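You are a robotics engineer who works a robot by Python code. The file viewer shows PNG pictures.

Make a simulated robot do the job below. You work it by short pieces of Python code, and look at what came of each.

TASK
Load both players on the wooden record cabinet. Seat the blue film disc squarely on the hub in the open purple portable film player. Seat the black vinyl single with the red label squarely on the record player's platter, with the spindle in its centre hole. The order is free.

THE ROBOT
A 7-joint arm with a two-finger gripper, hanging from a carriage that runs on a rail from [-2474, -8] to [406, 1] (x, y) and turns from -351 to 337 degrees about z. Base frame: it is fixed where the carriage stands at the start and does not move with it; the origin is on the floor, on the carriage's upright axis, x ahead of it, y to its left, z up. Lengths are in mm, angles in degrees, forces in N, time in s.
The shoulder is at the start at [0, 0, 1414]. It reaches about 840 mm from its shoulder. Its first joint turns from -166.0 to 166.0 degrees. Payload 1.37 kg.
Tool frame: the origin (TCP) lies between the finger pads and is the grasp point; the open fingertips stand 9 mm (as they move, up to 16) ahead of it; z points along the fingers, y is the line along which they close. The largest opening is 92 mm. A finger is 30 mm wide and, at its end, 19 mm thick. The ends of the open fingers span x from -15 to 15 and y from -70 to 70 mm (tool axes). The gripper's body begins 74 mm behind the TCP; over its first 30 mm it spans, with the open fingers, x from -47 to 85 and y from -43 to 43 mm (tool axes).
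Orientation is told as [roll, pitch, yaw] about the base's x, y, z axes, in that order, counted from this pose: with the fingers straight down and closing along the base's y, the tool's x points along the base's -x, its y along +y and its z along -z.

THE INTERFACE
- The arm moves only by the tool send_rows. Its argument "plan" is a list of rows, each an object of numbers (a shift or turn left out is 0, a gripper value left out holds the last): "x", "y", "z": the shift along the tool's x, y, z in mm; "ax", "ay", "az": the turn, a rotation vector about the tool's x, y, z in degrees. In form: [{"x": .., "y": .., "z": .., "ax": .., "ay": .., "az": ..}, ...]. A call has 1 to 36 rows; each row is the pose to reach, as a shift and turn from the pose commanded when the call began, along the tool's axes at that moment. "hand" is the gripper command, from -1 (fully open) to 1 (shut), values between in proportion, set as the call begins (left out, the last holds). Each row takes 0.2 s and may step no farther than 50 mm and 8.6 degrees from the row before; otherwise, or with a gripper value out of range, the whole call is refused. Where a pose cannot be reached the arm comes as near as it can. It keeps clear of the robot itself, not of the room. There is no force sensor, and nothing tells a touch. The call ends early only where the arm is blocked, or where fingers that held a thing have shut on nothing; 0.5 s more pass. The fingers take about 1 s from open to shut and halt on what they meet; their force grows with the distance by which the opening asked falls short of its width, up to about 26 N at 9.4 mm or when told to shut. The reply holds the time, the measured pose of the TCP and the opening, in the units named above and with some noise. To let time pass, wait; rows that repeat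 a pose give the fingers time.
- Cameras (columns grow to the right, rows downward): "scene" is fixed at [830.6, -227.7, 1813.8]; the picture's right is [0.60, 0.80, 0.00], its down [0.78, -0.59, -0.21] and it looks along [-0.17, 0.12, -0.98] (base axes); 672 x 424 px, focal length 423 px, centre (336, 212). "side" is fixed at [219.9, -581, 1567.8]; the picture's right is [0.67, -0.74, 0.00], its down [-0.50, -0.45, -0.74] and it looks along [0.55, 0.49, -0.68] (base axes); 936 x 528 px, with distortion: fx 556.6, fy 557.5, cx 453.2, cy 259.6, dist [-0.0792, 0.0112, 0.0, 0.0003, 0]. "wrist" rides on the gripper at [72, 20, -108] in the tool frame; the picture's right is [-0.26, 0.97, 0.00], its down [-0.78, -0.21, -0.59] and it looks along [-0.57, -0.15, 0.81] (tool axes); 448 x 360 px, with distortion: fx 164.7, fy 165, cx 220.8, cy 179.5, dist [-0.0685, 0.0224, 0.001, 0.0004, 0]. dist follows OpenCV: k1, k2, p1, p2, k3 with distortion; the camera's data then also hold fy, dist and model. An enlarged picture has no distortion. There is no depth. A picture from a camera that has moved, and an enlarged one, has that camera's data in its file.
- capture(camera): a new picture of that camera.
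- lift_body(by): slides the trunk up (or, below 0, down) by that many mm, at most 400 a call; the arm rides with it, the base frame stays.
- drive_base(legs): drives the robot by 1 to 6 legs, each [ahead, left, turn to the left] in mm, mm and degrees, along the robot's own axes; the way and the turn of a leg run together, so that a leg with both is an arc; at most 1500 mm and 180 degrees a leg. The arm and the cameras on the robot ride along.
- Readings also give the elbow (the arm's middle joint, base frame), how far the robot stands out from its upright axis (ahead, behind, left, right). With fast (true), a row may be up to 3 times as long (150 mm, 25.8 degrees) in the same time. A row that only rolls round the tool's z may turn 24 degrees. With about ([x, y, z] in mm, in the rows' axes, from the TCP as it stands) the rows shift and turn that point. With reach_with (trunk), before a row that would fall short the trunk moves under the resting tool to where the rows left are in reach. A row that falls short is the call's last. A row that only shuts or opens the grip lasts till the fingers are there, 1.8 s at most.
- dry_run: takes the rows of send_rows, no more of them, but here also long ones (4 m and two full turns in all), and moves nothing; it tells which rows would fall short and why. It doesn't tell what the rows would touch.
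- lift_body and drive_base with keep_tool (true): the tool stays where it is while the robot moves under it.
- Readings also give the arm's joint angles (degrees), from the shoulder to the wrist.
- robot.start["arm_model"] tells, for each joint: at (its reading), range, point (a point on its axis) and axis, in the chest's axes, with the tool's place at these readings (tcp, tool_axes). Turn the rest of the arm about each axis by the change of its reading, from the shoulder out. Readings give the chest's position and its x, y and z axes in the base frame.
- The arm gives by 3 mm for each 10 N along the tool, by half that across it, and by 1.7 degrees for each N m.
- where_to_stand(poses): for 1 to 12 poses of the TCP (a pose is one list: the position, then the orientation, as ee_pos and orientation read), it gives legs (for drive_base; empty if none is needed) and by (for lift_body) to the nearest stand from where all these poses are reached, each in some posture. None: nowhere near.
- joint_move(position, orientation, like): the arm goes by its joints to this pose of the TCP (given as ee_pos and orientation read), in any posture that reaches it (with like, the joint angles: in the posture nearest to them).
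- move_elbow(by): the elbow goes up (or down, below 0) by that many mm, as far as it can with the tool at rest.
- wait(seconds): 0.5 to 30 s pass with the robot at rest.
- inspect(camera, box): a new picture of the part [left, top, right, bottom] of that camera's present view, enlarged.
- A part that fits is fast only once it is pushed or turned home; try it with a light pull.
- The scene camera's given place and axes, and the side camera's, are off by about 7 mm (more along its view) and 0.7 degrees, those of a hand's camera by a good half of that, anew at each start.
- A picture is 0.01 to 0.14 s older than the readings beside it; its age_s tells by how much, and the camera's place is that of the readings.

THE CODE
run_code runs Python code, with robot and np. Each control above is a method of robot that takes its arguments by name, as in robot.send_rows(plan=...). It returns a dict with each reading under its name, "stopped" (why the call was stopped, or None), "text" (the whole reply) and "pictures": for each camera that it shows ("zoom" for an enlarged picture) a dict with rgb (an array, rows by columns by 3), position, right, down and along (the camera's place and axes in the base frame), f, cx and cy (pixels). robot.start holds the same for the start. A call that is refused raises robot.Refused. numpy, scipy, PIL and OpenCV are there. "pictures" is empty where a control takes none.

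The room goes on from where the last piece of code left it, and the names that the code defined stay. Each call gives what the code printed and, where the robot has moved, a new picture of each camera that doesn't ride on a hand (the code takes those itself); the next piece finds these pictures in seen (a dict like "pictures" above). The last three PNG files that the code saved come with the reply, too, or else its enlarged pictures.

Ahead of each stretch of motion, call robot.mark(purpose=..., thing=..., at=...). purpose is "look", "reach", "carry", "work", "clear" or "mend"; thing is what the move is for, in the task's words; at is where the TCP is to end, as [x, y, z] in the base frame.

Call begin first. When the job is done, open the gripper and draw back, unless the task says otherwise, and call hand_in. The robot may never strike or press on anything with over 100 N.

Request:
begin()

```text
The code runs in /workdir/runs/start0.
t: 0.0
ee_pos: [389.8, -102.4, 1139.5]
orientation: [0.1, -0.1, 0.0]
width: 91.5
joint angles: [6.1, -15.2, 95.1, 35.3, 0.0, -115.2, -6.1]
elbow: [117.1, -12.2, 1268.1]
trunk travel left (down, up): [-452.0, 208.0]
robot x, y, heading: [-3.3, -1.2, 0.4]
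stands out: [436.0, 105.0, 113.0, 173.0]
chest position: [0.2, 0.2, 1413.2]
chest axes: [[1.0, 0.0, 0.0], [0.0, 1.0, 0.0], [0.0, 0.0, 1.0]]
at 0 s; pictures: scene, side
```

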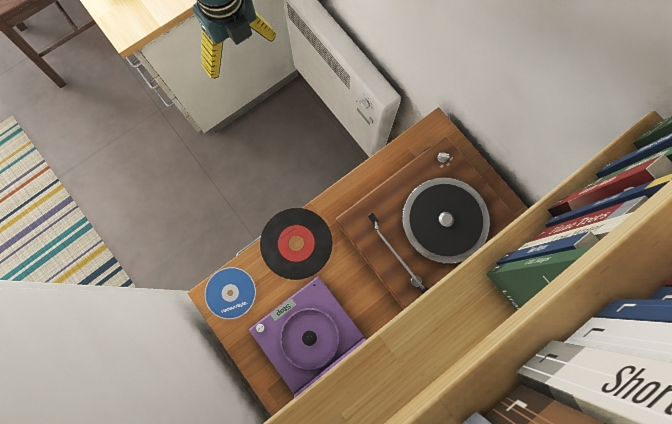

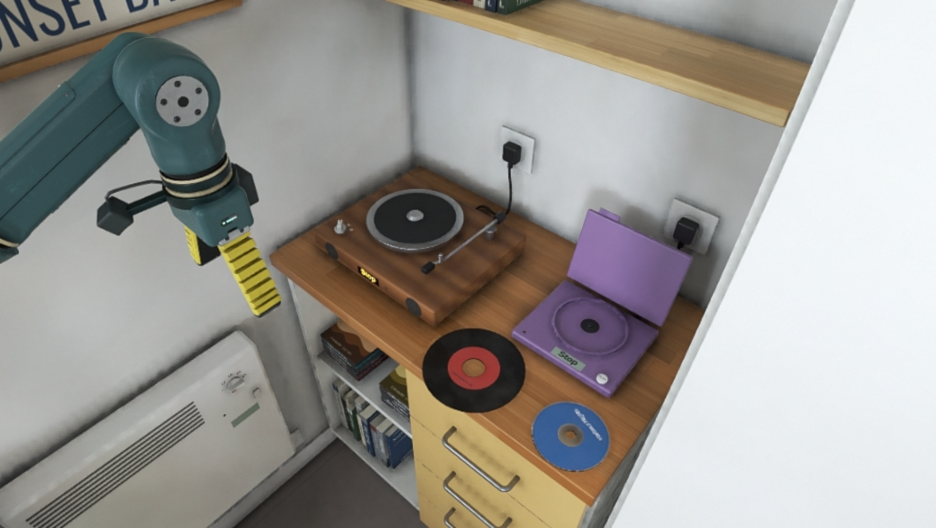

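```python
import json, cv2
from PIL import Image
print({k:v for k,v in robot.start.items() if k not in('pictures','text')})
for k,p in robot.start['pictures'].items():
    print(k,{a:b for a,b in p.items() if a!='rgb'})
r1=robot.inspect(camera='side',box=[400,300,640,500])
r2=robot.inspect(camera='scene',box=[180,190,380,340])
r3=robot.inspect(camera='side',box=[490,190,730,410])
print(r1['text'])
print({a:b for a,b in r1['pictures']['zoom'].items() if a!='rgb'}, r1['pictures']['zoom']['rgb'].shape)
```

```text
{'stopped': None, 't': 0.0, 'ee_pos': [389.8, -102.4, 1139.5], 'orientation': [0.1, -0.1, 0.0], 'width': 91.5, 'joint angles': [6.1, -15.2, 95.1, 35.3, 0.0, -115.2, -6.1], 'elbow': [117.1, -12.2, 1268.1], 'trunk travel left (down, up)': [-452.0, 208.0], 'robot x, y, heading': [-3.3, -1.2, 0.4], 'stands out': [436.0, 105.0, 113.0, 173.0], 'chest position': [0.2, 0.2, 1413.2], 'chest axes': [[1.0, 0.0, 0.0], [0.0, 1.0, 0.0], [0.0, 0.0, 1.0]], 'arm_model': {'at': [6.11, -15.16, 95.11, 35.31, -0.04, -115.17, -6.13], 'range': [[-164.0, 164.0], [-66.0, 124.0], [-26.0, 95.0], [2.0, 147.0], [-164.0, 164.0], [-115.0, 115.0], [-172.0, 172.0]], 'point': [[0.0, 0.0, 98.3], [0.0, 0.0, 0.0], [-40.5, 4.3, -150.4], [118.2, -12.6, -143.1], [216.8, -23.2, -135.0], [388.5, -102.3, -50.5], [388.6, -102.4, -120.5]], 'axis': [[0.0, 0.0, -1.0], [-0.1064, -0.9943, 0.0], [-0.1064, -0.9943, 0.0], [-0.1064, -0.9943, 0.0], [0.8992, -0.0963, 0.4267], [-0.1067, -0.9943, 0.0006], [0.0016, -0.0007, -1.0]], 'slides': [False, False, False, False, False, False, False], 'tcp': [388.8, -102.5, -273.5], 'tool_axes': [[-1.0, 0.0, -0.0016], [0.0, 1.0, -0.0007], [0.0016, -0.0007, -1.0]]}}
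scene {'position': array([ 830.6, -227.7, 1813.8]), 'right': array([0.6025, 0.7981, 0.    ]), 'down': array([ 0.7808, -0.5894, -0.2075]), 'along': array([-0.1656,  0.125 , -0.9782]), 'f': 422.8, 'cx': 336.0, 'cy': 212.0, 'age_s': 0.1}
wrist {'position': array([ 316.3,  -82.8, 1248.7]), 'right': array([2.619e-01, 9.651e-01, 3.000e-04]), 'down': array([ 0.7791, -0.2115,  0.5903]), 'along': array([ 0.5697, -0.1544, -0.8072]), 'f': 164.7, 'cx': 220.8, 'cy': 179.5, 'fy': 165.0, 'dist': array([-0.0685,  0.0224,  0.001 ,  0.0004,  0.    ]), 'model': 'radial', 'age_s': 0.045}
side {'position': array([ 219.9, -581. , 1567.8]), 'right': array([ 0.6674, -0.7447,  0.    ]), 'down': array([-0.5035, -0.4511, -0.7369]), 'along': array([ 0.5488,  0.4918, -0.676 ]), 'f': 556.6, 'cx': 453.2, 'cy': 259.6, 'fy': 557.5, 'dist': array([-0.0792,  0.0112,  0.    ,  0.0003,  0.    ]), 'model': 'radial', 'age_s': 0.094}
2.56 times; it has an f, cx and cy of its own
{'position': array([ 219.9, -581. , 1567.8]), 'right': array([ 0.6674, -0.7447,  0.    ]), 'down': array([-0.5035, -0.4511, -0.7369]), 'along': array([ 0.5488,  0.4918, -0.676 ]), 'f': 1423.9, 'cx': 292.5, 'cy': -103.3, 'age_s': 0.094} (526, 936, 3)
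at 0 s; pictures: 002_zoom.png, 003_zoom.png, 004_zoom.png
```

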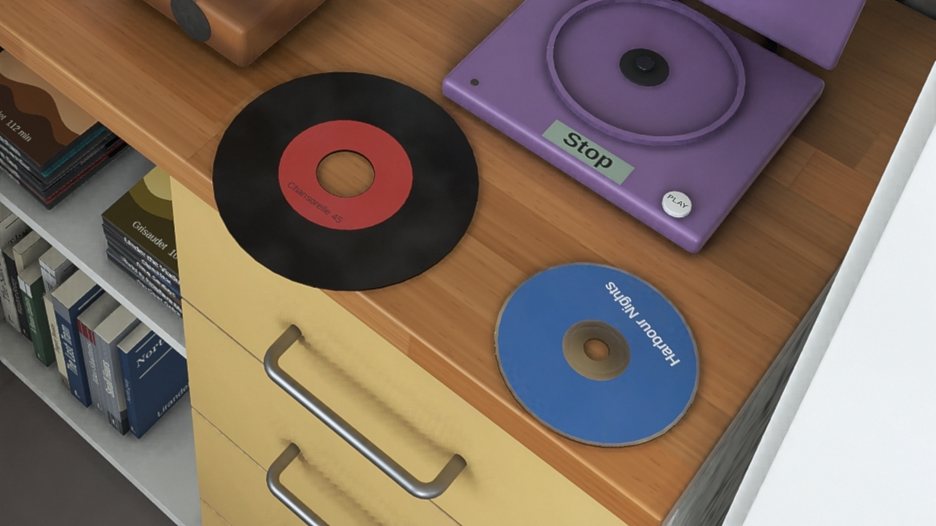

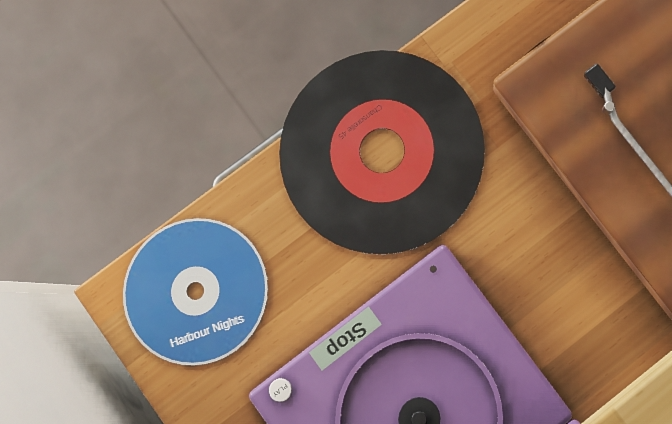

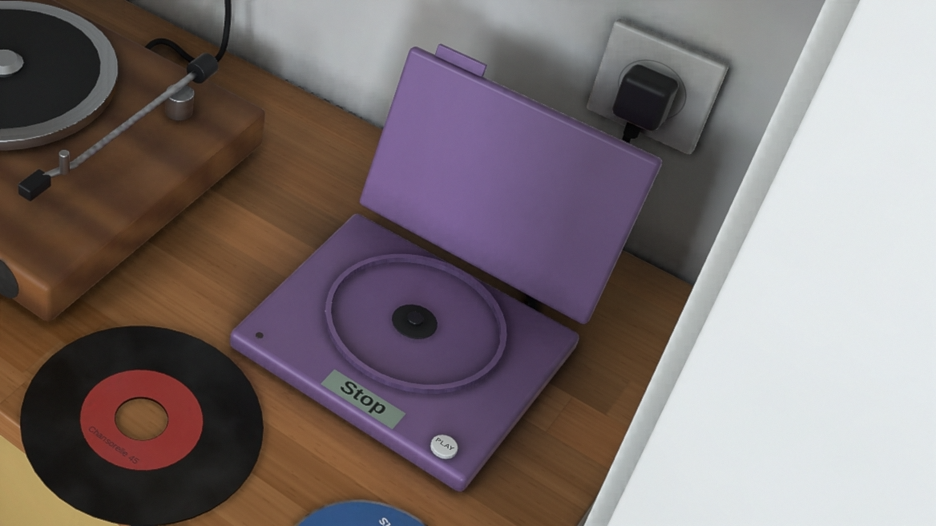

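```python
Z={}
def zoom(name,cam,box):
    r=robot.inspect(camera=cam,box=box); p=r['pictures']['zoom']; Z[name]=p
    Image.fromarray(p['rgb']).save(name+'.png'); return p
zoom('s_tt','side',[340,160,520,290])
zoom('c_tt','scene',[385,160,515,275])
zoom('s_grip','side',[80,130,340,330])
```

```text
at 0 s; pictures: s_tt.png, c_tt.png, s_grip.png
```

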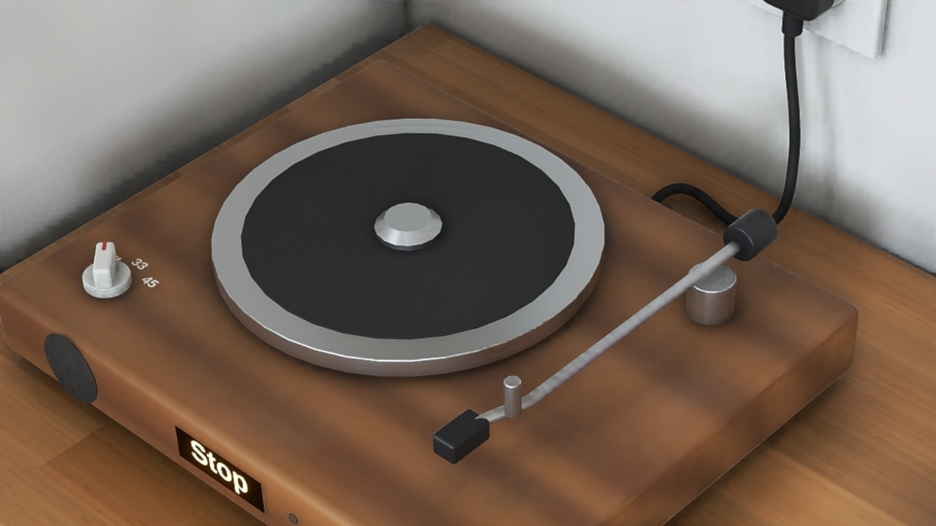

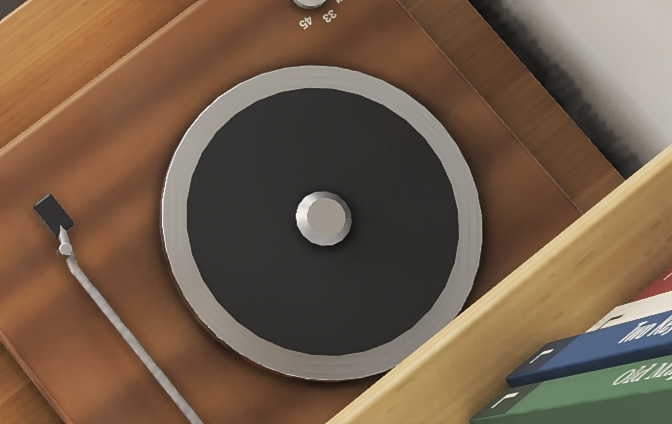

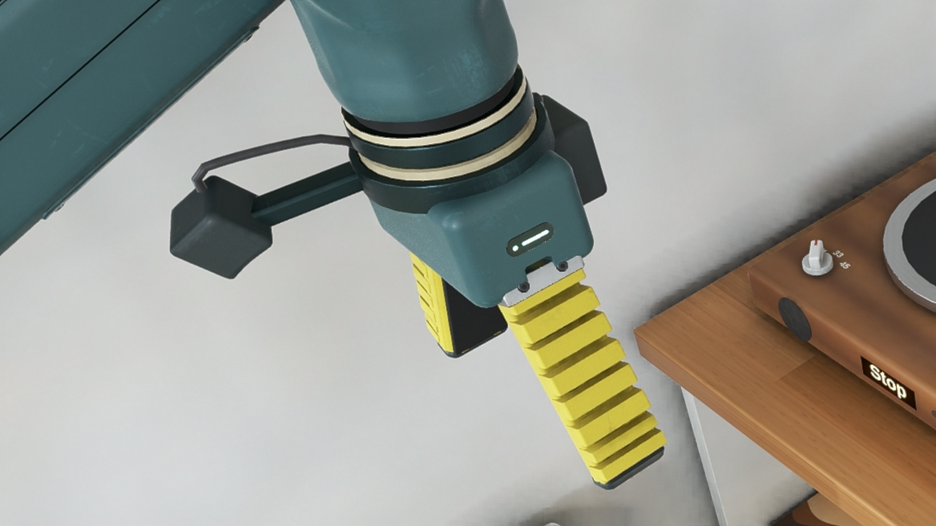

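```python
zoom('s_hub','side',[540,288,640,362])
zoom('c_hub','scene',[265,300,355,378])
w=robot.capture(camera='wrist')['pictures']['wrist']
Image.fromarray(w['rgb']).resize((1344,1080),Image.LANCZOS).save('w0.png')
```

```text
at 0 s; pictures: s_hub.png, c_hub.png, w0.png
```

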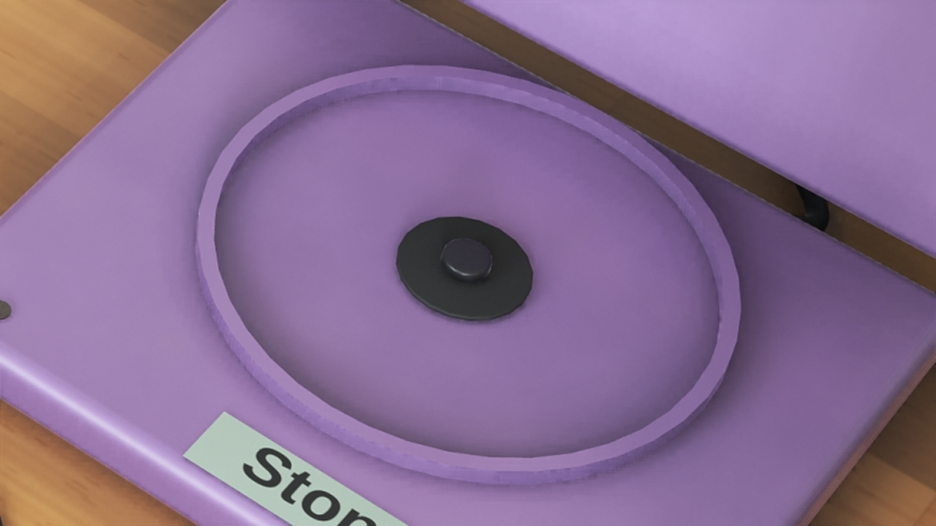

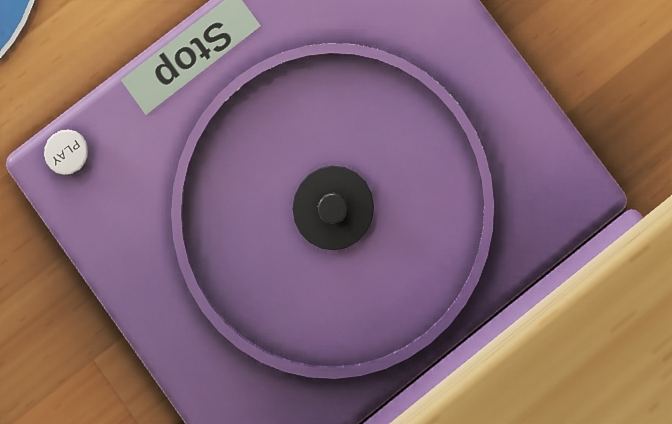

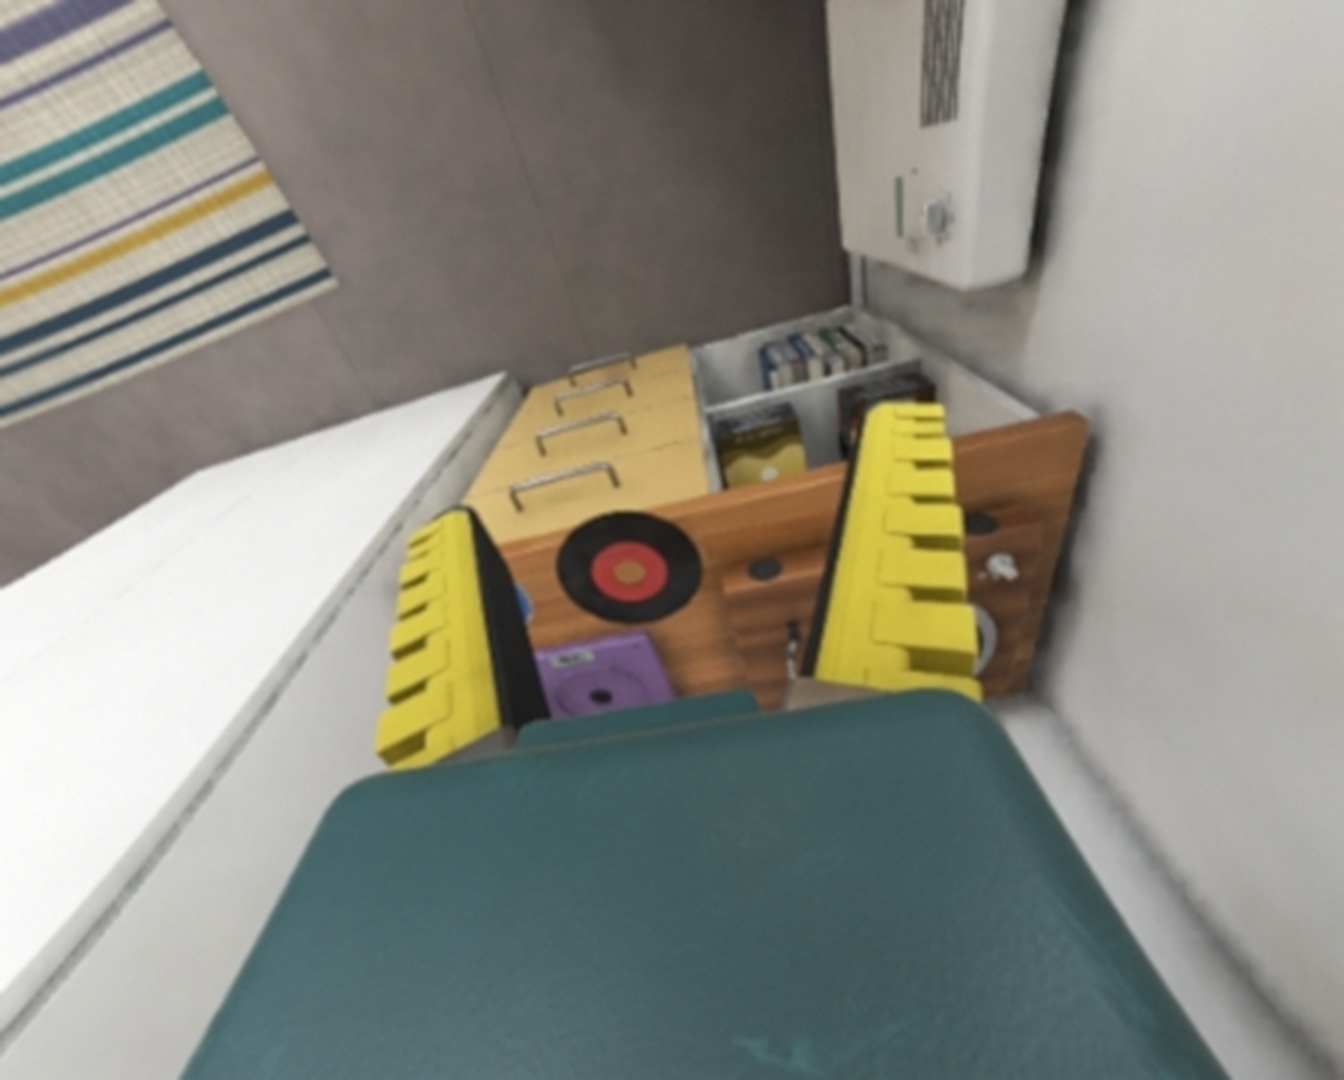

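```python
from scipy.spatial.transform import Rotation as Rot
from scipy.optimize import least_squares
Z['s_d']=r1['pictures']['zoom'];Z['c_d']=r2['pictures']['zoom'];Z['s_p']=r3['pictures']['zoom']
Z['scene0']=robot.start['pictures']['scene'];Z['side0']=robot.start['pictures']['side'];Z['w0']=w
def norm_xy(p,uv):
    uv=np.asarray(uv,float).reshape(-1,2)
    K=np.array([[p['f'],0,p['cx']],[0,p.get('fy',p['f']),p['cy']],[0,0,1]])
    if p.get('dist') is not None:
        return cv2.undistortPointsIter(uv.reshape(-1,1,2),K,np.array(p['dist'],float),None,None,(3,100,1e-9)).reshape(-1,2) if hasattr(cv2,'undistortPointsIter') else cv2.undistortPoints(uv.reshape(-1,1,2),K,np.array(p['dist'],float)).reshape(-1,2)
    return (uv-[p['cx'],p['cy']])/[K[0,0],K[1,1]]
def camR(p):
    R=np.array([p['right'],p['down'],p['along']]).T
    U,_,Vt=np.linalg.svd(R); return U@Vt
def ray(p,uv):
    n=norm_xy(p,uv)[0]; d=camR(p)@np.array([n[0],n[1],1]); return np.array(p['position'],float),d/np.linalg.norm(d)
def tri(*obs):
    A=np.zeros((3,3));b=np.zeros(3);rs=[]
    for n,uv in obs:
        o,d=ray(Z[n],uv);M=np.eye(3)-np.outer(d,d);A+=M;b+=M@o;rs.append((o,M))
    X=np.linalg.solve(A,b); return X.round(1),[round(float(np.linalg.norm(M@(X-o))),1) for o,M in rs]
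def onz(n,uv,z):
    o,d=ray(Z[n],uv); return o+d*(z-o[2])/d[2]
pts={'vinyl':(('s_d',(345.5,173.5)),('c_d',(382,150.5))),
'blue':(('s_d',(596,349)),('c_d',(195.5,291))),
'hubtop':(('s_hub',(467,257)),('c_hub',(331,207))),
'hubbase':(('s_hub',(465,268)),('c_hub',(333,208))),
'spin':(('s_tt',(407.5,217)),('c_tt',(326,217))),
'play':(('s_d',(677,203)),('c_d',(279.5,390))),
'led':(('s_d',(474,82)),('c_d',(433,269))),
'cornerR':(('s_d',(660,523)),('c_d',(75,292))),
'cornerL':(('side0',(270,256)),('scene0',(441,107))),
'post':(('s_tt',(512,381)),('c_tt',(65,249))),
'plFL':(('s_d',(443,80)),('c_d',(444,244))),
'plFR':(('s_d',(697,243)),('c_d',(248,396))),
'plBL':(('s_p',(356,213)),('c_hub',(627,203))),
}
for k,v in pts.items(): print(k,tri(*v))
print(tri(('w0',(630/3,571/3)),*pts['vinyl']))
```

```text
vinyl (array([ 664.6, -224.4,  799. ]), [3.8, 3.8])
blue (array([ 666.2, -417.7,  799.8]), [3.7, 3.7])
hubtop (array([ 860. , -328.1,  820.8]), [3.9, 3.9])
hubbase (array([ 860.9, -328.1,  815.7]), [3.8, 3.8])
spin (array([837.9,  82.8, 868.5]), [3.4, 3.4])
play (array([ 774.8, -404.1,  819. ]), [3.7, 3.7])
led (array([ 771.9, -248.4,  815.7]), [3.5, 3.5])
cornerR (array([ 604.8, -499.7,  793.8]), [3.4, 3.4])
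cornerL (array([601.9, 287.1, 788.3]), [5.3, 5.3])
post (array([758.8, -63.4, 897.1]), [3.4, 3.4])
plFL (array([ 761.1, -229.6,  812.6]), [4.2, 4.2])
plFR (array([ 762.6, -427.7,  812. ]), [3.0, 3.0])
plBL (array([ 933.6, -228.6,  811.9]), [3.5, 3.5])
(array([ 666.4, -222. ,  798.6]), [4.8, 5.2, 4.0])
at 0 s; pictures: none, as the robot has not moved
```

```python
zoom('c_grip0','scene',[170,0,300,84])
zoom('s_grip0','side',[160,195,320,325])
def proj(p,X):
    X=np.asarray(X,float).reshape(-1,3); c=(X-p['position'])@camR(p); x=c[:,0]/c[:,2];y=c[:,1]/c[:,2]
    if p.get('dist') is not None:
        k1,k2,p1,p2,k3=p['dist'];r2=x*x+y*y;f=1+k1*r2+k2*r2**2+k3*r2**3
        x,y=x*f+2*p1*x*y+p2*(r2+2*x*x),y*f+p1*(r2+2*y*y)+2*p2*x*y
    return np.c_[p['f']*x+p['cx'],p.get('fy',p['f'])*y+p['cy']]
R0=np.diag([-1.,1,-1])
def toolR(o): return Rot.from_euler('xyz',o,degrees=True).as_matrix()@R0
def ori(R): return Rot.from_matrix(R@R0.T).as_euler('xyz',degrees=True)
P=np.array(robot.start['ee_pos']);R=toolR(robot.start['orientation'])
tp=np.array([[72,20,-108],[15,-46,9],[-15,-46,9],[15,-70,9],[-15,-70,9],[15,46,9],[-15,46,9],[0,0,0]])
for n in('c_grip0','s_grip0','s_grip','w0'):
    print(n,proj(Z[n],P+tp@R.T).round(0).tolist())
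zoom('w_grip0','wrist',[110,110,340,280])
```

```text
c_grip0 [[218.0, -127.0], [248.0, 332.0], [295.0, 394.0], [191.0, 369.0], [238.0, 431.0], [461.0, 192.0], [510.0, 251.0], [374.0, 277.0]]
s_grip0 [[19.0, 99.0], [515.0, 444.0], [609.0, 384.0], [566.0, 488.0], [661.0, 426.0], [336.0, 287.0], [428.0, 236.0], [461.0, 312.0]]
s_grip [[268.0, 237.0], [585.0, 458.0], [645.0, 420.0], [617.0, 486.0], [678.0, 447.0], [470.0, 358.0], [529.0, 325.0], [550.0, 373.0]]
w0 [[272.0, 200.0], [164.0, 167.0], [179.0, 193.0], [140.0, 173.0], [156.0, 198.0], [274.0, 141.0], [277.0, 172.0], [221.0, 176.0]]
at 0 s; pictures: c_grip0.png, s_grip0.png, w_grip0.png
```

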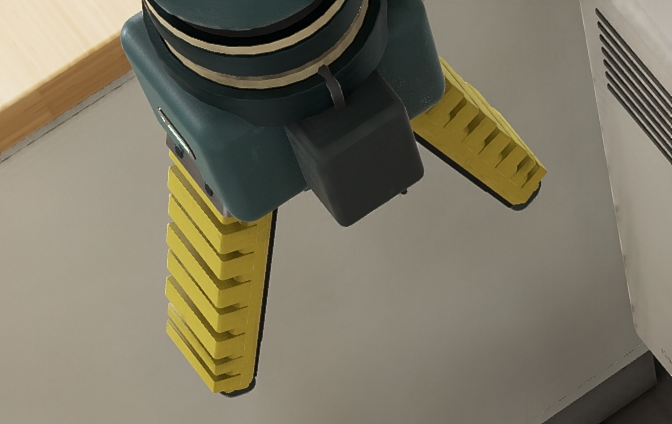

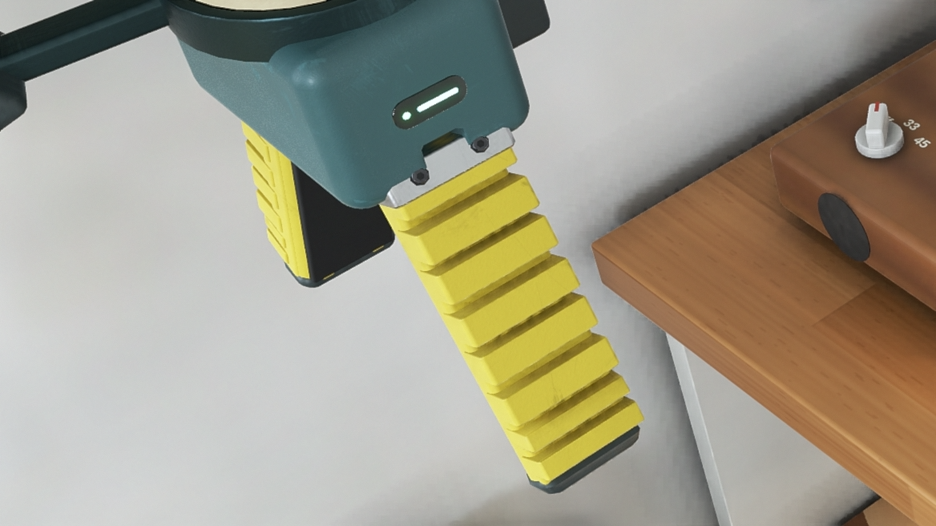

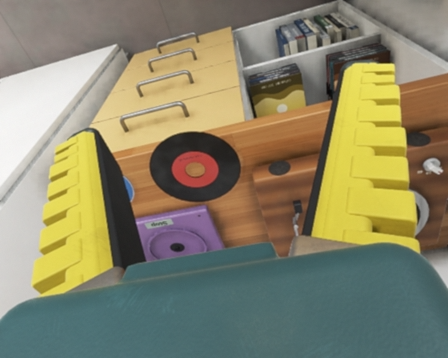

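```python
from scipy.ndimage import map_coordinates, gaussian_filter1d
SZ={'scene':(672,424),'side':(936,528),'wrist':(448,360)}
def zoom_at(name,cam,X,k=6,save=False):
    base=Z['scene0'] if cam=='scene' else Z['side0'] if cam=='side' else robot.capture(camera='wrist')['pictures']['wrist']
    u,v=proj(base,X)[0];W,H=SZ[cam];w_,h_=W/k,H/k
    l=min(max(u-w_/2,0),W-w_);t=min(max(v-h_/2,0),H-h_)
    r=robot.inspect(camera=cam,box=[int(round(a)) for a in(l,t,l+w_,t+h_)]);p=r['pictures']['zoom'];p['cam']=cam;Z[name]=p
    if save: Image.fromarray(p['rgb']).save(name+'.png')
    return p
def circ(c,r,n=(0,0,1),th=None):
    n=np.array(n,float);n/=np.linalg.norm(n);a=np.array([1.,0,0]);a-=n*(a@n);a/=np.linalg.norm(a);b=np.cross(n,a)
    if th is None: th=np.linspace(0,2*np.pi,180,endpoint=False)
    return np.array(c,float)+r*(np.cos(th)[:,None]*a+np.sin(th)[:,None]*b)
def edges(p,uv,w=8,minq=6):
    img=p['rgb'].astype(float);t=np.roll(uv,-1,0)-np.roll(uv,1,0);t/=np.linalg.norm(t,axis=1)[:,None];n=np.c_[t[:,1],-t[:,0]]
    s=np.arange(-w,w+.01,.25);out=[]
    for q,m in zip(uv,n):
        L=q+s[:,None]*m
        if L.min()<1 or L[:,0].max()>img.shape[1]-2 or L[:,1].max()>img.shape[0]-2: continue
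        g=np.sqrt(sum(gaussian_filter1d(map_coordinates(img[...,c],[L[:,1]-.5,L[:,0]-.5],order=1),3,order=1,mode='nearest')**2 for c in range(3)))*4
        i=g.argmax()
        if g[i]>minq and 0<i<len(s)-1: out.append(L[i])
    return np.array(out)
def ell_pts(e,n=180):
    (cx,cy),(a,b),an=e;th=np.linspace(0,2*np.pi,n,endpoint=False);an=np.radians(an)
    x,y=a/2*np.cos(th),b/2*np.sin(th);return np.c_[cx+x*np.cos(an)-y*np.sin(an),cy+x*np.sin(an)+y*np.cos(an)]
def ell_d(e,q):
    (cx,cy),(a,b),an=e;an=np.radians(an);d=q-[cx,cy];x=d@[np.cos(an),np.sin(an)];y=d@[-np.sin(an),np.cos(an)]
    F=np.sqrt((2*x/a)**2+(2*y/b)**2);G=np.sqrt((4*x/a**2)**2+(4*y/b**2)**2)/F;return (F-1)/G
def rans(q,tol=.8):
    rg=np.random.default_rng(0);best=None
    for _ in range(400):
        e=cv2.fitEllipse(q[rg.choice(len(q),6,replace=False)].astype('f4'))
        if not min(e[1])>1: continue
        m=np.abs(ell_d(e,q))<tol
        if best is None or m.sum()>best.sum(): best=m
    for _ in range(3):
        e=cv2.fitEllipse(q[best].astype('f4'));best=np.abs(ell_d(e,q))<tol
    return e,q[best]
def find(p,uv,w):
    e,q=rans(edges(p,uv,w));e,q=rans(edges(p,ell_pts(e),2.5,3));return e,q
for nm,X,k in(('blue',[666,-418,800],5.5),('vin',[665,-224,799],4.5),('ring',[861,-328,816],5.5),('plat',[838,83,860],4.2)):
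    for cam,c in(('scene','c'),('side','s'),('wrist','w')):
        zoom_at(c+'_'+nm,cam,X,k)
def sheet(names,fn,cols=2,h=424):
    ims=[Image.fromarray(Z[n]['rgb']) if isinstance(n,str) else Image.fromarray(n) for n in names];ims=[i.resize((int(i.width*h/i.height),h)) for i in ims]
    W=max(i.width for i in ims);S=Image.new('RGB',(W*cols,h*((len(ims)+cols-1)//cols)))
    for j,i in enumerate(ims): S.paste(i,(j%cols*W,j//cols*h))
    S.save(fn)
for c in'csw': sheet([c+'_'+n for n in('blue','vin','ring','plat')],c+'_sheet.png',h=Z[c+'_blue']['rgb'].shape[0])
print({k:Z[k]['rgb'].shape for k in Z})
```

```text
{'s_tt': (526, 936, 3), 'c_tt': (424, 672, 3), 's_grip': (526, 936, 3), 's_hub': (526, 936, 3), 'c_hub': (424, 672, 3), 's_d': (526, 936, 3), 'c_d': (424, 672, 3), 's_p': (526, 936, 3), 'scene0': (424, 672, 3), 'side0': (528, 936, 3), 'w0': (360, 448, 3), 'c_grip0': (424, 672, 3), 's_grip0': (526, 936, 3), 'w_grip0': (358, 448, 3), 'c_blue': (424, 672, 3), 's_blue': (526, 936, 3), 'w_blue': (358, 448, 3), 'c_vin': (424, 672, 3), 's_vin': (526, 936, 3), 'w_vin': (358, 448, 3), 'c_ring': (424, 672, 3), 's_ring': (526, 936, 3), 'w_ring': (358, 448, 3), 'c_plat': (424, 672, 3), 's_plat': (526, 936, 3), 'w_plat': (358, 448, 3)}
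at 0 s; pictures: c_sheet.png, s_sheet.png, w_sheet.png
```

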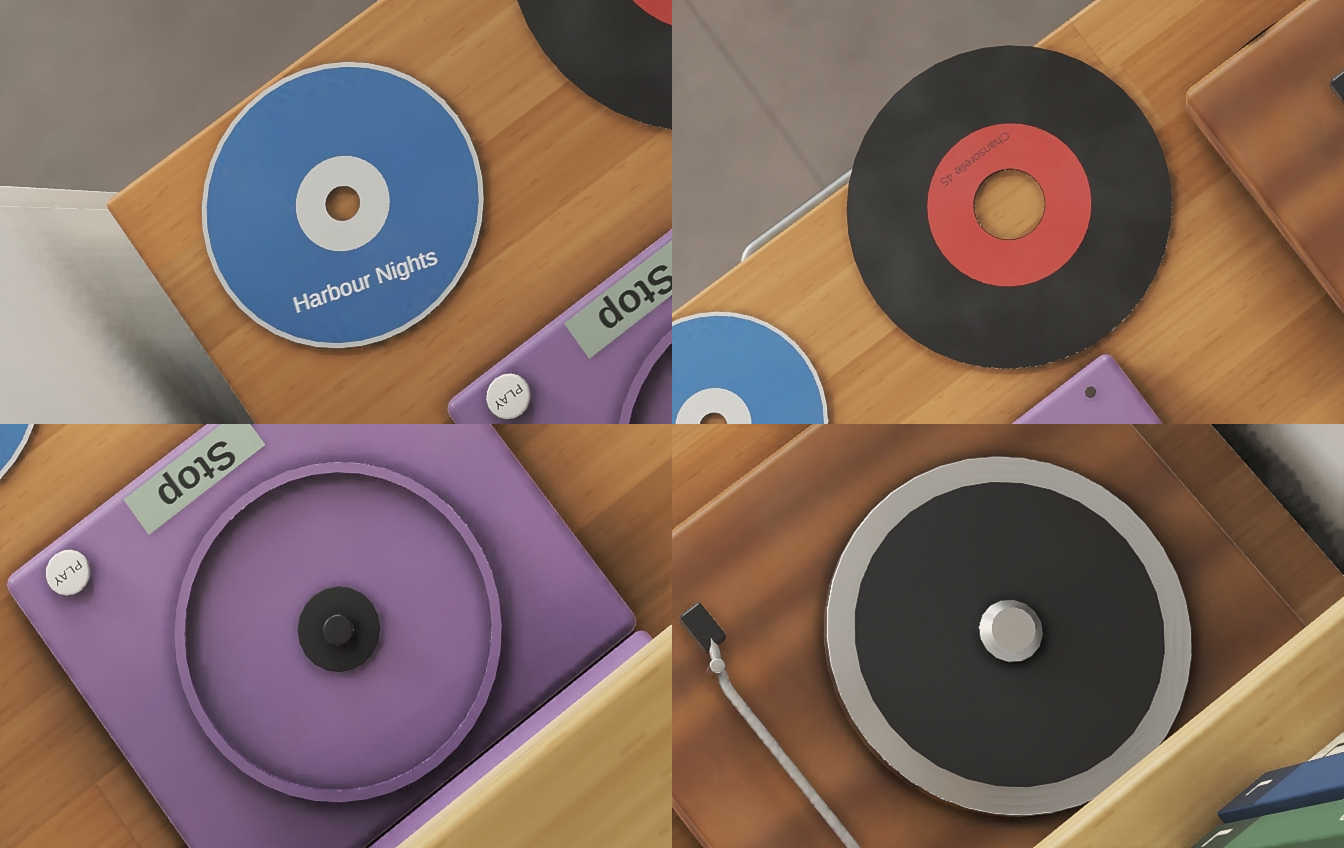

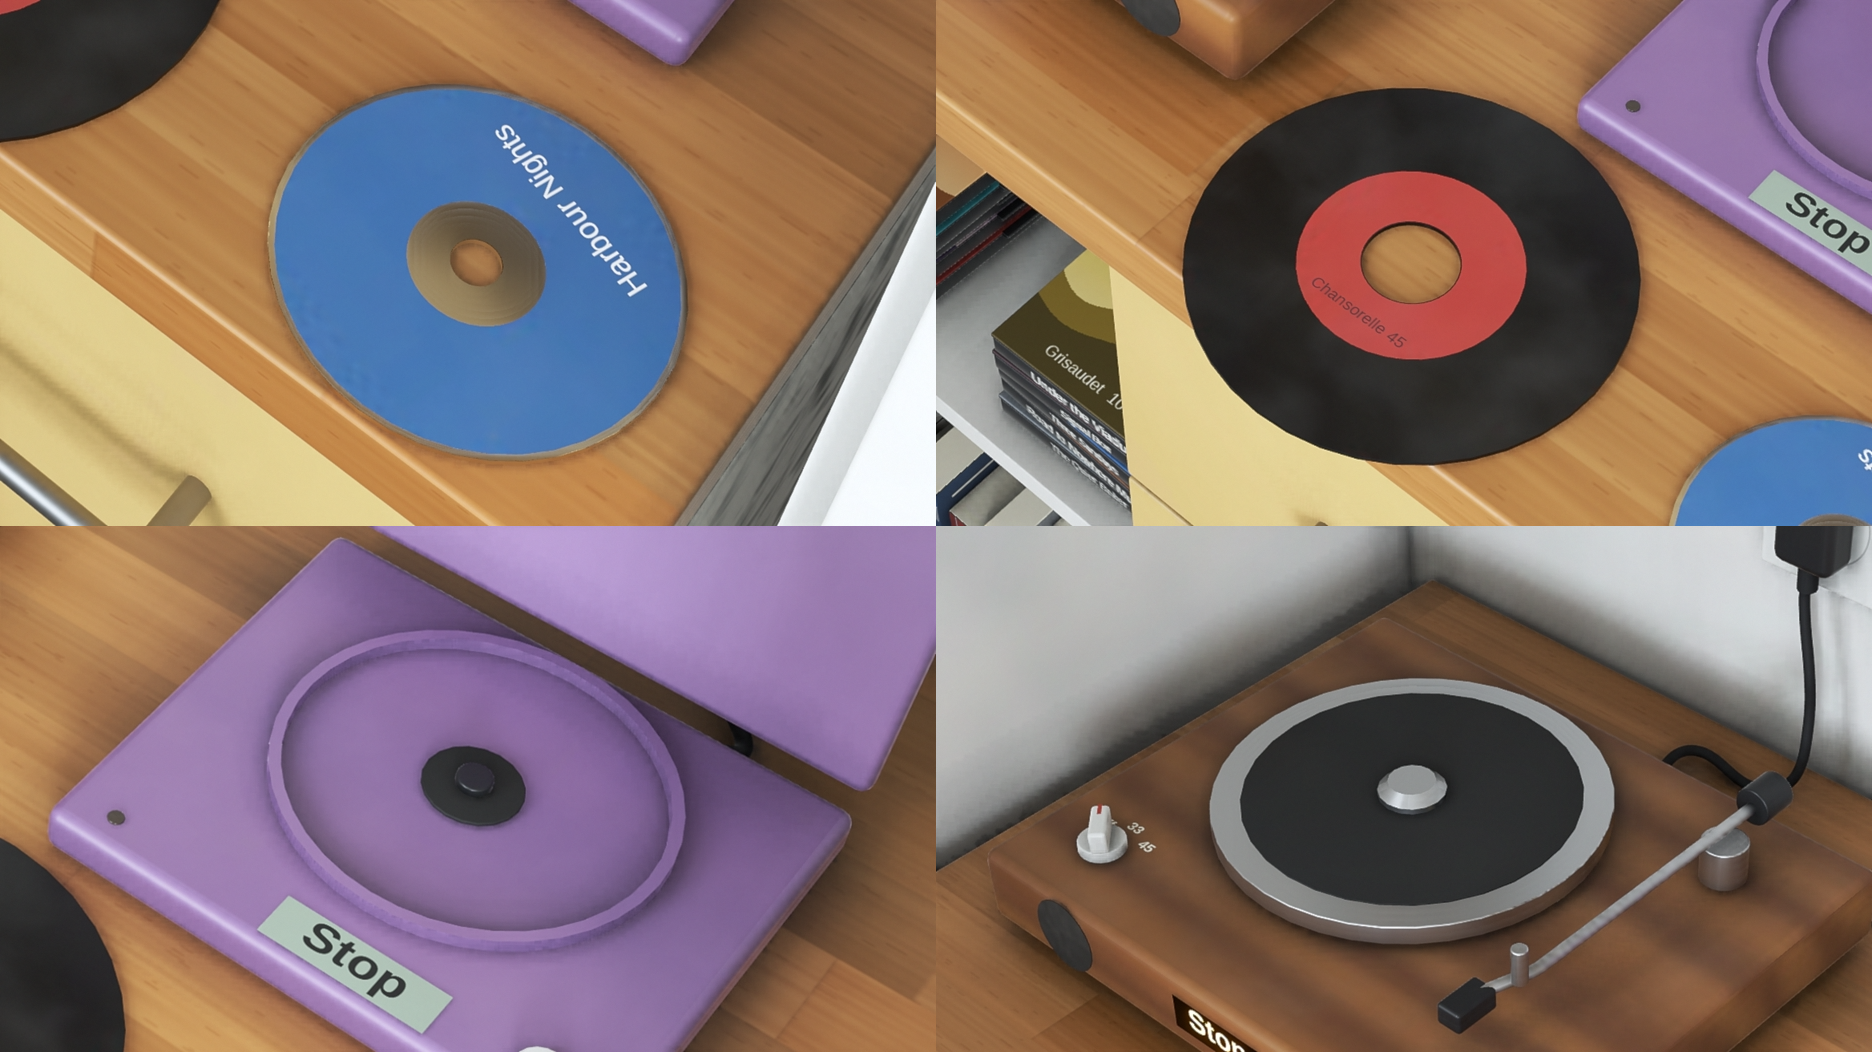

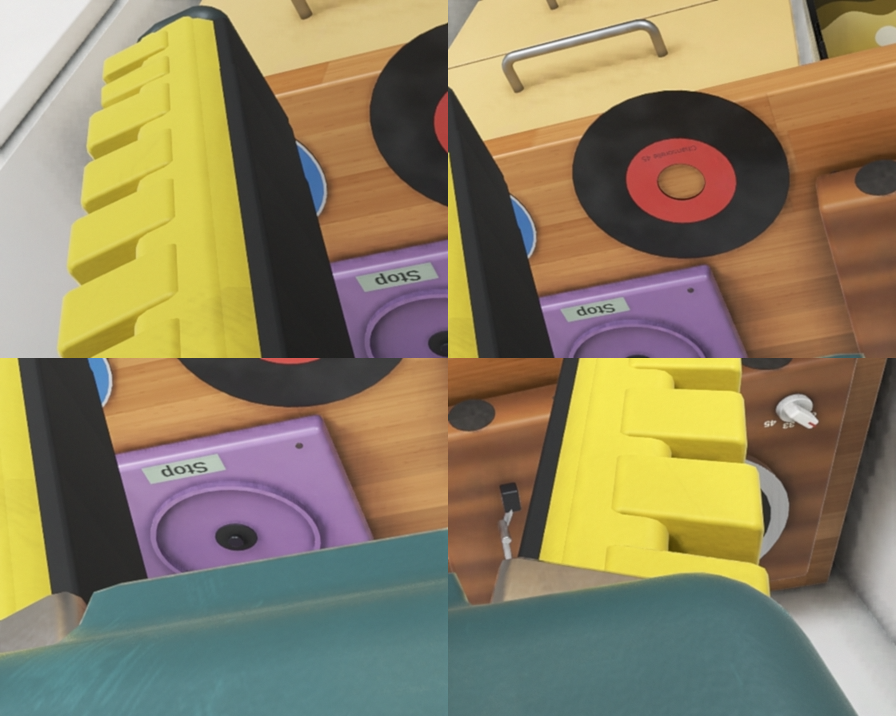

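```python
for k in Z: Z[k].setdefault('cam',{'c':'scene','s':'side','w':'wrist'}[k[0]] if k!='scene0' else 'scene')
CO=[] # circle obs: (circle name, picture, points)
def addc(cn,pn,uvc,z,r,w=5,n=(0,0,1),store=True):
    p=Z[pn];c=onz(pn,uvc,z);e,q=find(p,proj(p,circ(c,r,n)),w)
    print(cn,pn,np.round(e[0],1),np.round(e[1],1),len(q),round(float(ell_d(e,q).std()),2))
    if store: CO.append((cn,pn,q))
    return e,q
addc('bin','c_blue',(342.5,203.5),800,19.5);addc('bin','s_blue',(476,263),800,19.5)
addc('bout','c_blue',(342.5,203.5),800,57.7,3);addc('bout','s_blue',(476,263),800,57.7,4)
addc('vlab','c_vin',(337,204),800,44);addc('vlab','s_vin',(475.5,262.5),800,44);addc('vlab','w_vin',(233,181),800,44)
addc('vout','c_vin',(337,204),800,87.5);addc('vout','s_vin',(475.5,262.5),800,87.5);addc('vout','w_vin',(233,181),800,87.5)
addc('hubb','c_ring',(339,205),816,17);addc('hubb','s_ring',(473,260),816,17);addc('hubb','w_ring',(235.5,179),816,17,3)
addc('mat','c_plat',(338,207),860,84.5,7);addc('mat','s_plat',(476,267),860,84.5,7)
```

```text
bin c_blue [342.7 203.5] [92.1 97.1] 180 0.14
bin s_blue [476.2 264. ] [119.  144.3] 180 0.12
bout c_blue [342.6 205. ] [266.4 280.9] 180 0.18
bout s_blue [477.7 271.9] [347.8 421. ] 176 0.23
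vlab c_vin [337.3 204.9] [161.8 164.9] 180 0.14
vlab s_vin [475.2 265.4] [188.1 230.7] 180 0.14
vlab w_vin [233.1 180.6] [ 84.2 110. ] 180 0.07
vout c_vin [337.3 207.1] [320.8 326.9] 173 0.26
vout s_vin [475.6 276.6] [377.  458.4] 180 0.29
vout w_vin [233.  174.5] [167.9 217.7] 180 0.17
hubb c_ring [338.9 205.3] [81.9 85.4] 180 0.21
hubb s_ring [473.2 260.4] [ 77.7 106.9] 180 0.2
hubb w_ring [236.4 179.2] [26.9 42.4] 180 0.06
mat c_plat [337.6 210.6] [298.7 315.8] 180 0.25
mat s_plat [476.1 273.5] [212.  343.7] 180 0.21
at 0 s; pictures: none, as the robot has not moved
```

```python
RW=np.array([Z['w0']['right'],Z['w0']['down'],Z['w0']['along']]).T
RWT=R.T@camR(Z['w0']); PWT=R.T@(Z['w0']['position']-P); print(RWT.T.round(4),PWT)
for k in Z: Z[k].setdefault('pose',(P.copy(),R.copy()))
CAL={c:np.zeros(6) for c in SZ}
def cal(p,C=None):
    d=(C or CAL)[p['cam']];Rc=camR(p);q=dict(p);q['position']=p['position']+Rc@d[:3];Rn=Rc@Rot.from_rotvec(np.radians(d[3:])).as_matrix()
    q['right'],q['down'],q['along']=Rn.T;return q
PO=[('led','s_ring',(116.3,291.5)),('led','c_vin',(418.7,392.3)),('led','w_ring',(299.3,88)),
('st1','s_ring',(288,370)),('st1','c_ring',(265.5,21)),('st1','w_ring',(226.5,113.5)),
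('st2','s_ring',(453,471)),('st2','c_ring',(148.5,110.5)),('st2','w_ring',(146,126)),
('st3','s_ring',(424,507)),('st3','c_ring',(123.5,76)),('st3','w_ring',(142,108.5)),
('play','c_blue',(507.5,396.5)),('play','s_d',(677,203))]
TO=[(('scr',1,1),'s_grip0',(420.5,177.5)),(('scr',-1,1),'s_grip0',(480.5,144.5)),(('scr',1,1),'c_grip0',(177.5,152)),(('scr',-1,1),'c_grip0',(208,190))]
C3={'bin':[666,-418,800,19.5],'bout':[666,-418,800,57.7],'vlab':[665,-224,800,44],'vout':[665,-224,800,87.5],'hubb':[861,-328,816,17],'mat':[838,83,860,84.5]}
P3={};T3={'scr':[9,-42,-78]}
def nrays(p,q):
    n=norm_xy(p,q);return np.c_[n,np.ones(len(n))]
EXTRA=[lambda C,Pp,T:[(C['bin'][2]-C['vlab'][2]+.4)/.4,(C['bin'][2]-C['bout'][2])/.1]]
def bundle(verbose=True):
    global CAL
    for n in {o[0] for o in PO}:
        if n not in P3: P3[n]=tri(*[(o[1],o[2]) for o in PO if o[0]==n])[0]
    keys=[(D,k) for D in(CAL,C3,P3,T3) for k in D];x0=np.concatenate([np.array(D[k],float) for D,k in keys])
    NR=[nrays(Z[pn],q[::max(1,len(q)//24)]) for _,pn,q in CO];used={o[1] for o in CO+PO+TO}
    def un(x):
        out=[{},{},{},{}];i=0
        for D,k in keys:
            j=[D is E for E in(CAL,C3,P3,T3)].index(True);out[j][k]=x[i:i+len(D[k])];i+=len(D[k])
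        return out
    def res(x,pr=False):
        Ca,C,Pp,T=un(x);r=[];cp={n:cal(Z[n],Ca) for n in used}
        for c in Ca: s=.55 if c=='wrist' else 1; r+=list(Ca[c]/(s*np.array([4,4,6,.42,.42,.42])))
        for (cn,pn,q),nr in zip(CO,NR):
            p=cp[pn];d=nr@camR(p).T;X=p['position']+d*((C[cn][2]-p['position'][2])/d[:,2])[:,None]
            e=np.linalg.norm(X[:,:2]-C[cn][:2],axis=1)-C[cn][3];r+=list(e/.4)
            if pr: print(cn,pn,e.mean().round(2),e.std().round(2),end=' | ')
        for n,pn,uv in PO:
            e=proj(cp[pn],Pp[n])[0]-uv;r+=list(e/.8)
            if pr: print(n,pn,e.round(1),end=' | ')
        for (n,sx,sy),pn,uv in TO:
            Pt,Rt=Z[pn]['pose'];e=proj(cp[pn],Pt+Rt@(T[n]*[sx,sy,1]))[0]-uv;r+=list(e/2.5)
            if pr: print(n,pn,e.round(1),end=' | ')
        for f in EXTRA: r+=list(f(C,Pp,T))
        return np.array(r)
    s=least_squares(res,x0,method='lm');sd=np.sqrt(np.diag(np.linalg.pinv(s.jac.T@s.jac)))
    if verbose: res(s.x,True);print()
    for D,V,S in zip((CAL,C3,P3,T3),un(s.x),un(sd)):
        for k in V: D[k]=V[k];print(k,V[k].round(2),'+-',S[k].round(1))
    print('cost',s.cost)
np.set_printoptions(suppress=True,linewidth=160)
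bundle()
```

```text
[[-0.2619  0.9651  0.0019]
 [-0.78   -0.2105 -0.5893]
 [-0.5683 -0.1558  0.8079]] [  73.3092982    19.79078361 -109.29374036]
bin c_blue 0.08 0.06 | bin s_blue -0.08 0.05 | bout c_blue -0.0 0.08 | bout s_blue 0.0 0.09 | vlab c_vin 0.0 0.09 | vlab s_vin -0.07 0.08 | vlab w_vin 0.07 0.09 | vout c_vin -0.09 0.14 | vout s_vin 0.14 0.19 | vout w_vin -0.06 0.16 | hubb c_ring -0.12 0.1 | hubb s_ring 0.08 0.15 | hubb w_ring 0.04 0.18 | mat c_plat -0.01 0.14 | mat s_plat 0.01 0.17 | led s_ring [ 0.  -0.1] | led c_vin [-0.1 -0. ] | led w_ring [ 0.  -0.1] | st1 s_ring [ 0.6 -0.8] | st1 c_ring [-0.  -0.4] | st1 w_ring [-0.5 -1.7] | st2 s_ring [0.5 0.3] | st2 c_ring [-1.6 -0.3] | st2 w_ring [3.7 0.7] | st3 s_ring [-1.1  0.9] | st3 c_ring [0.6 0.7] | st3 w_ring [-0.7  2.2] | play c_blue [ 0.  -0.1] | play s_d [0.2 0. ] | scr s_grip0 [ 0.3 -0.2] | scr s_grip0 [ 0.6 -0. ] | scr c_grip0 [ 0.6 -0.3] | scr c_grip0 [-0.2 -0. ] | 
scene [ 2.92  3.81  0.58 -0.29  0.15  0.06] +- [2.6 2.7 4.  0.1 0.1 0.2]
side [-0.75 -2.91  7.13  0.01  0.04  0.06] +- [2.3 2.1 3.4 0.1 0.1 0.1]
wrist [-0.85  0.98  0.73  0.25 -0.08 -0.02] +- [1.9 1.6 1.9 0.1 0.1 0.1]
bin [ 673.97 -415.64  795.46   20.  ] +- [2.  2.6 4.1 0.1]
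bout [ 674.01 -415.62  795.49   58.11] +- [2.  2.6 4.1 0.4]
vlab [ 672.58 -221.85  795.26   44.25] +- [1.9 2.2 4.1 0.3]
vout [ 672.57 -221.88  794.37   87.83] +- [1.9 2.2 4.1 0.5]
hubb [ 869.32 -325.91  811.62   17.07] +- [3.  2.6 4.1 0.1]
mat [846.44  85.79 855.51  85.01] +- [3.  2.8 3.9 0.5]
led [ 780.47 -246.16  811.22] +- [2.5 2.3 4.1]
st3 [ 773.58 -366.9   811.26] +- [2.5 2.6 4.1]
st1 [ 790.75 -306.29  811.63] +- [2.6 2.5 4.1]
st2 [ 790.48 -366.95  812.76] +- [2.6 2.6 4.1]
play [ 783.17 -401.96  814.76] +- [2.6 2.7 4.1]
scr [  8.31 -39.57 -81.34] +- [0.4 2.  2.5]
cost 52.70109957739677
at 0 s; pictures: none, as the robot has not moved
```

```python
PO[:]=[o for o in PO if not(o[0].startswith('st') and o[1]=='w_ring')]
EXTRA.append(lambda C,Pp,T:[(C['bout'][3]-57.9)/.15,(C['vlab'][3]-43.95)/.15,(C['vout'][3]-87.35)/.25])
bundle(False)
def ray(p,uv):
    p=cal(p);n=norm_xy(p,uv)[0]; d=camR(p)@np.array([n[0],n[1],1]); return np.array(p['position'],float),d/np.linalg.norm(d)
for k,v in pts.items(): print(k,tri(*v))
print('tt corner FR top',tri(('s_vin',(299,14)),('c_vin',(516,98))))
print('knob',tri(('s_plat',(164,283)),('w_plat',(366,64))))
print('handle',tri(('s_d',(268,362)),('w_vin',(197,25))),tri(('s_d',(425,493)),('w_vin',(59,58))))
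def onplane(n,uv,ax,val):
    o,d=ray(Z[n],uv); return (o+d*(val-o[ax])/d[ax]).round(1)
print('lid top',onplane('s_p',(411,48),1,-226),onplane('s_p',(661,160),1,-426))
print('shelf',onplane('side0',(787,107),1,-505),onplane('side0',(783,126),1,-505))
for z in(1200,1250,1300):print(onplane('scene0',(265,424),2,z),onplane('scene0',(655,111),2,z),onplane('side0',(600,58),2,z))
print('wall floor',onplane('w0',(503/3,373/3),2,0),onplane('w0',(197/3,469/3),2,0),onplane('w0',(0,585/3),2,0),onplane('scene0',(0,281),2,0),onplane('scene0',(187,290),2,0))
def draw(pn,cs,k=1):
    p=cal(Z[pn]);im=cv2.resize(p['rgb'],None,fx=k,fy=k,interpolation=cv2.INTER_CUBIC)
    for X in cs:
        for u,v in proj(p,X)*k:
            if abs(u)<1e4 and abs(v)<1e4: cv2.circle(im,(int((u-.5)*16),int((v-.5)*16)),10,(0,255,0),-1,cv2.LINE_AA,4)
    return im
H=C3['hubb'][:3];M=C3['mat'][:3];up=np.array([0,0,1.]);th=np.linspace(0,2*np.pi,48,endpoint=False)
cs=[circ(H+up*5,62,th=th),circ(H+up*5,66,th=th),circ(H-up*1,66,th=th),circ(H+up*5,6.5,th=th[::3])]
cs2=[circ(M,100,th=th),circ(M+up*9,12,th=th[::2]),circ(M+up*3.5,18,th=th[::2]),circ(M-12*up,100,th=th)]
sheet([draw('s_hub',cs),draw('c_hub',cs),draw('s_tt',cs2),draw('c_tt',cs2)],'ov.png',h=526)
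print([robot.capture(camera='wrist')['pictures']['wrist']['position'] for _ in range(4)])
print(robot.capture(camera='wrist').keys())
```

```text
scene [ 2.39  2.86  3.2  -0.26  0.13  0.05] +- [2.4 2.4 2.5 0.1 0.1 0.2]
side [-1.72 -3.54  9.37  0.    0.03  0.06] +- [2.  2.1 2.1 0.1 0.1 0.1]
wrist [-1.32  1.43  0.48  0.25 -0.03  0.01] +- [1.8 1.5 1.9 0.1 0.1 0.1]
bin [ 672.64 -414.27  797.91   19.91] +- [1.1 2.2 2.5 0.1]
bout [ 672.69 -414.25  797.93   57.84] +- [1.1 2.2 2.5 0.1]
vlab [ 671.21 -221.37  797.7    44.04] +- [0.8 2.1 2.5 0.1]
vout [ 671.2  -221.41  796.81   87.42] +- [0.8 2.1 2.5 0.2]
hubb [ 867.05 -324.93  813.98   16.99] +- [1.1 2.4 2.6 0.1]
mat [844.23  84.88 857.59  84.62] +- [1.2 2.4 2.5 0.2]
led [ 778.61 -245.56  813.59] +- [1.  2.3 2.6]
st3 [ 771.6  -365.88  814.44] +- [1.1 2.3 2.6]
st1 [ 788.89 -305.35  813.5 ] +- [1.  2.3 2.6]
st2 [ 789.08 -365.42  814.47] +- [1.1 2.3 2.6]
play [ 781.35 -400.62  817.09] +- [1.2 2.3 2.6]
scr [  8.28 -39.51 -81.8 ] +- [0.3 2.  2.4]
cost 30.446399161938725
vinyl (array([ 671.2, -221.4,  797.3]), [0.0, 0.0])
blue (array([ 672.8, -414.1,  798.1]), [0.1, 0.1])
hubtop (array([ 866.1, -325.1,  819.2]), [0.1, 0.1])
hubbase (array([ 867. , -325. ,  814.2]), [0.0, 0.0])
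spin (array([844.2,  84.8, 866.3]), [0.1, 0.1])
play (array([ 781.1, -400.7,  817.4]), [0.1, 0.1])
led (array([ 778.2, -245.5,  814.1]), [0.2, 0.2])
cornerR (array([ 611.6, -495.8,  791.7]), [0.3, 0.3])
cornerL (array([609. , 288.6, 786.1]), [1.6, 1.6])
post (array([764.9, -61.1, 895.3]), [0.1, 0.1])
plFL (array([ 767.5, -226.7,  811. ]), [0.4, 0.4])
plFR (array([ 768.9, -424.3,  810.4]), [0.8, 0.8])
plBL (array([ 939.7, -225.9,  810.2]), [0.3, 0.3])
tt corner FR top (array([ 689.4, -114.4,  844.5]), [0.8, 0.8])
knob (array([732.4, 189.1, 859. ]), [0.1, 0.1])
handle (array([ 581.9, -232.1,  687.3]), [0.5, 0.5]) (array([ 583.9, -364.2,  680.9]), [0.7, 0.7])
lid top [ 978.  -226.   958.9] [ 965.7 -426.   972.9]
shelf [ 710.3 -505.  1359.3] [ 730.9 -505.  1333.5]
[ 906.9 -399.7 1200. ] [ 904.7  342.1 1200. ] [1045.8 -162.8 1200. ]
[ 900.9 -385.5 1250. ] [ 898.9  295.5 1250. ] [ 933.2 -219.2 1250. ]
[ 894.9 -371.4 1300. ] [ 893.1  248.8 1300. ] [ 820.5 -275.6 1300. ]
wall floor [ 583.1 -577.2    0. ] [  582.9 -1584.4     0. ] [  768.1 -2630.6     0. ] [  -81.6 -1308.7     0. ] [ 425.9 -700.     0. ]
[array([ 316.3,  -82.8, 1248.7]), array([ 316.3,  -82.8, 1248.7]), array([ 316.3,  -82.8, 1248.7]), array([ 316.3,  -82.8, 1248.7])]
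dict_keys(['stopped', 'text', 'taken', 'pictures'])
at 0 s; pictures: ov.png
```

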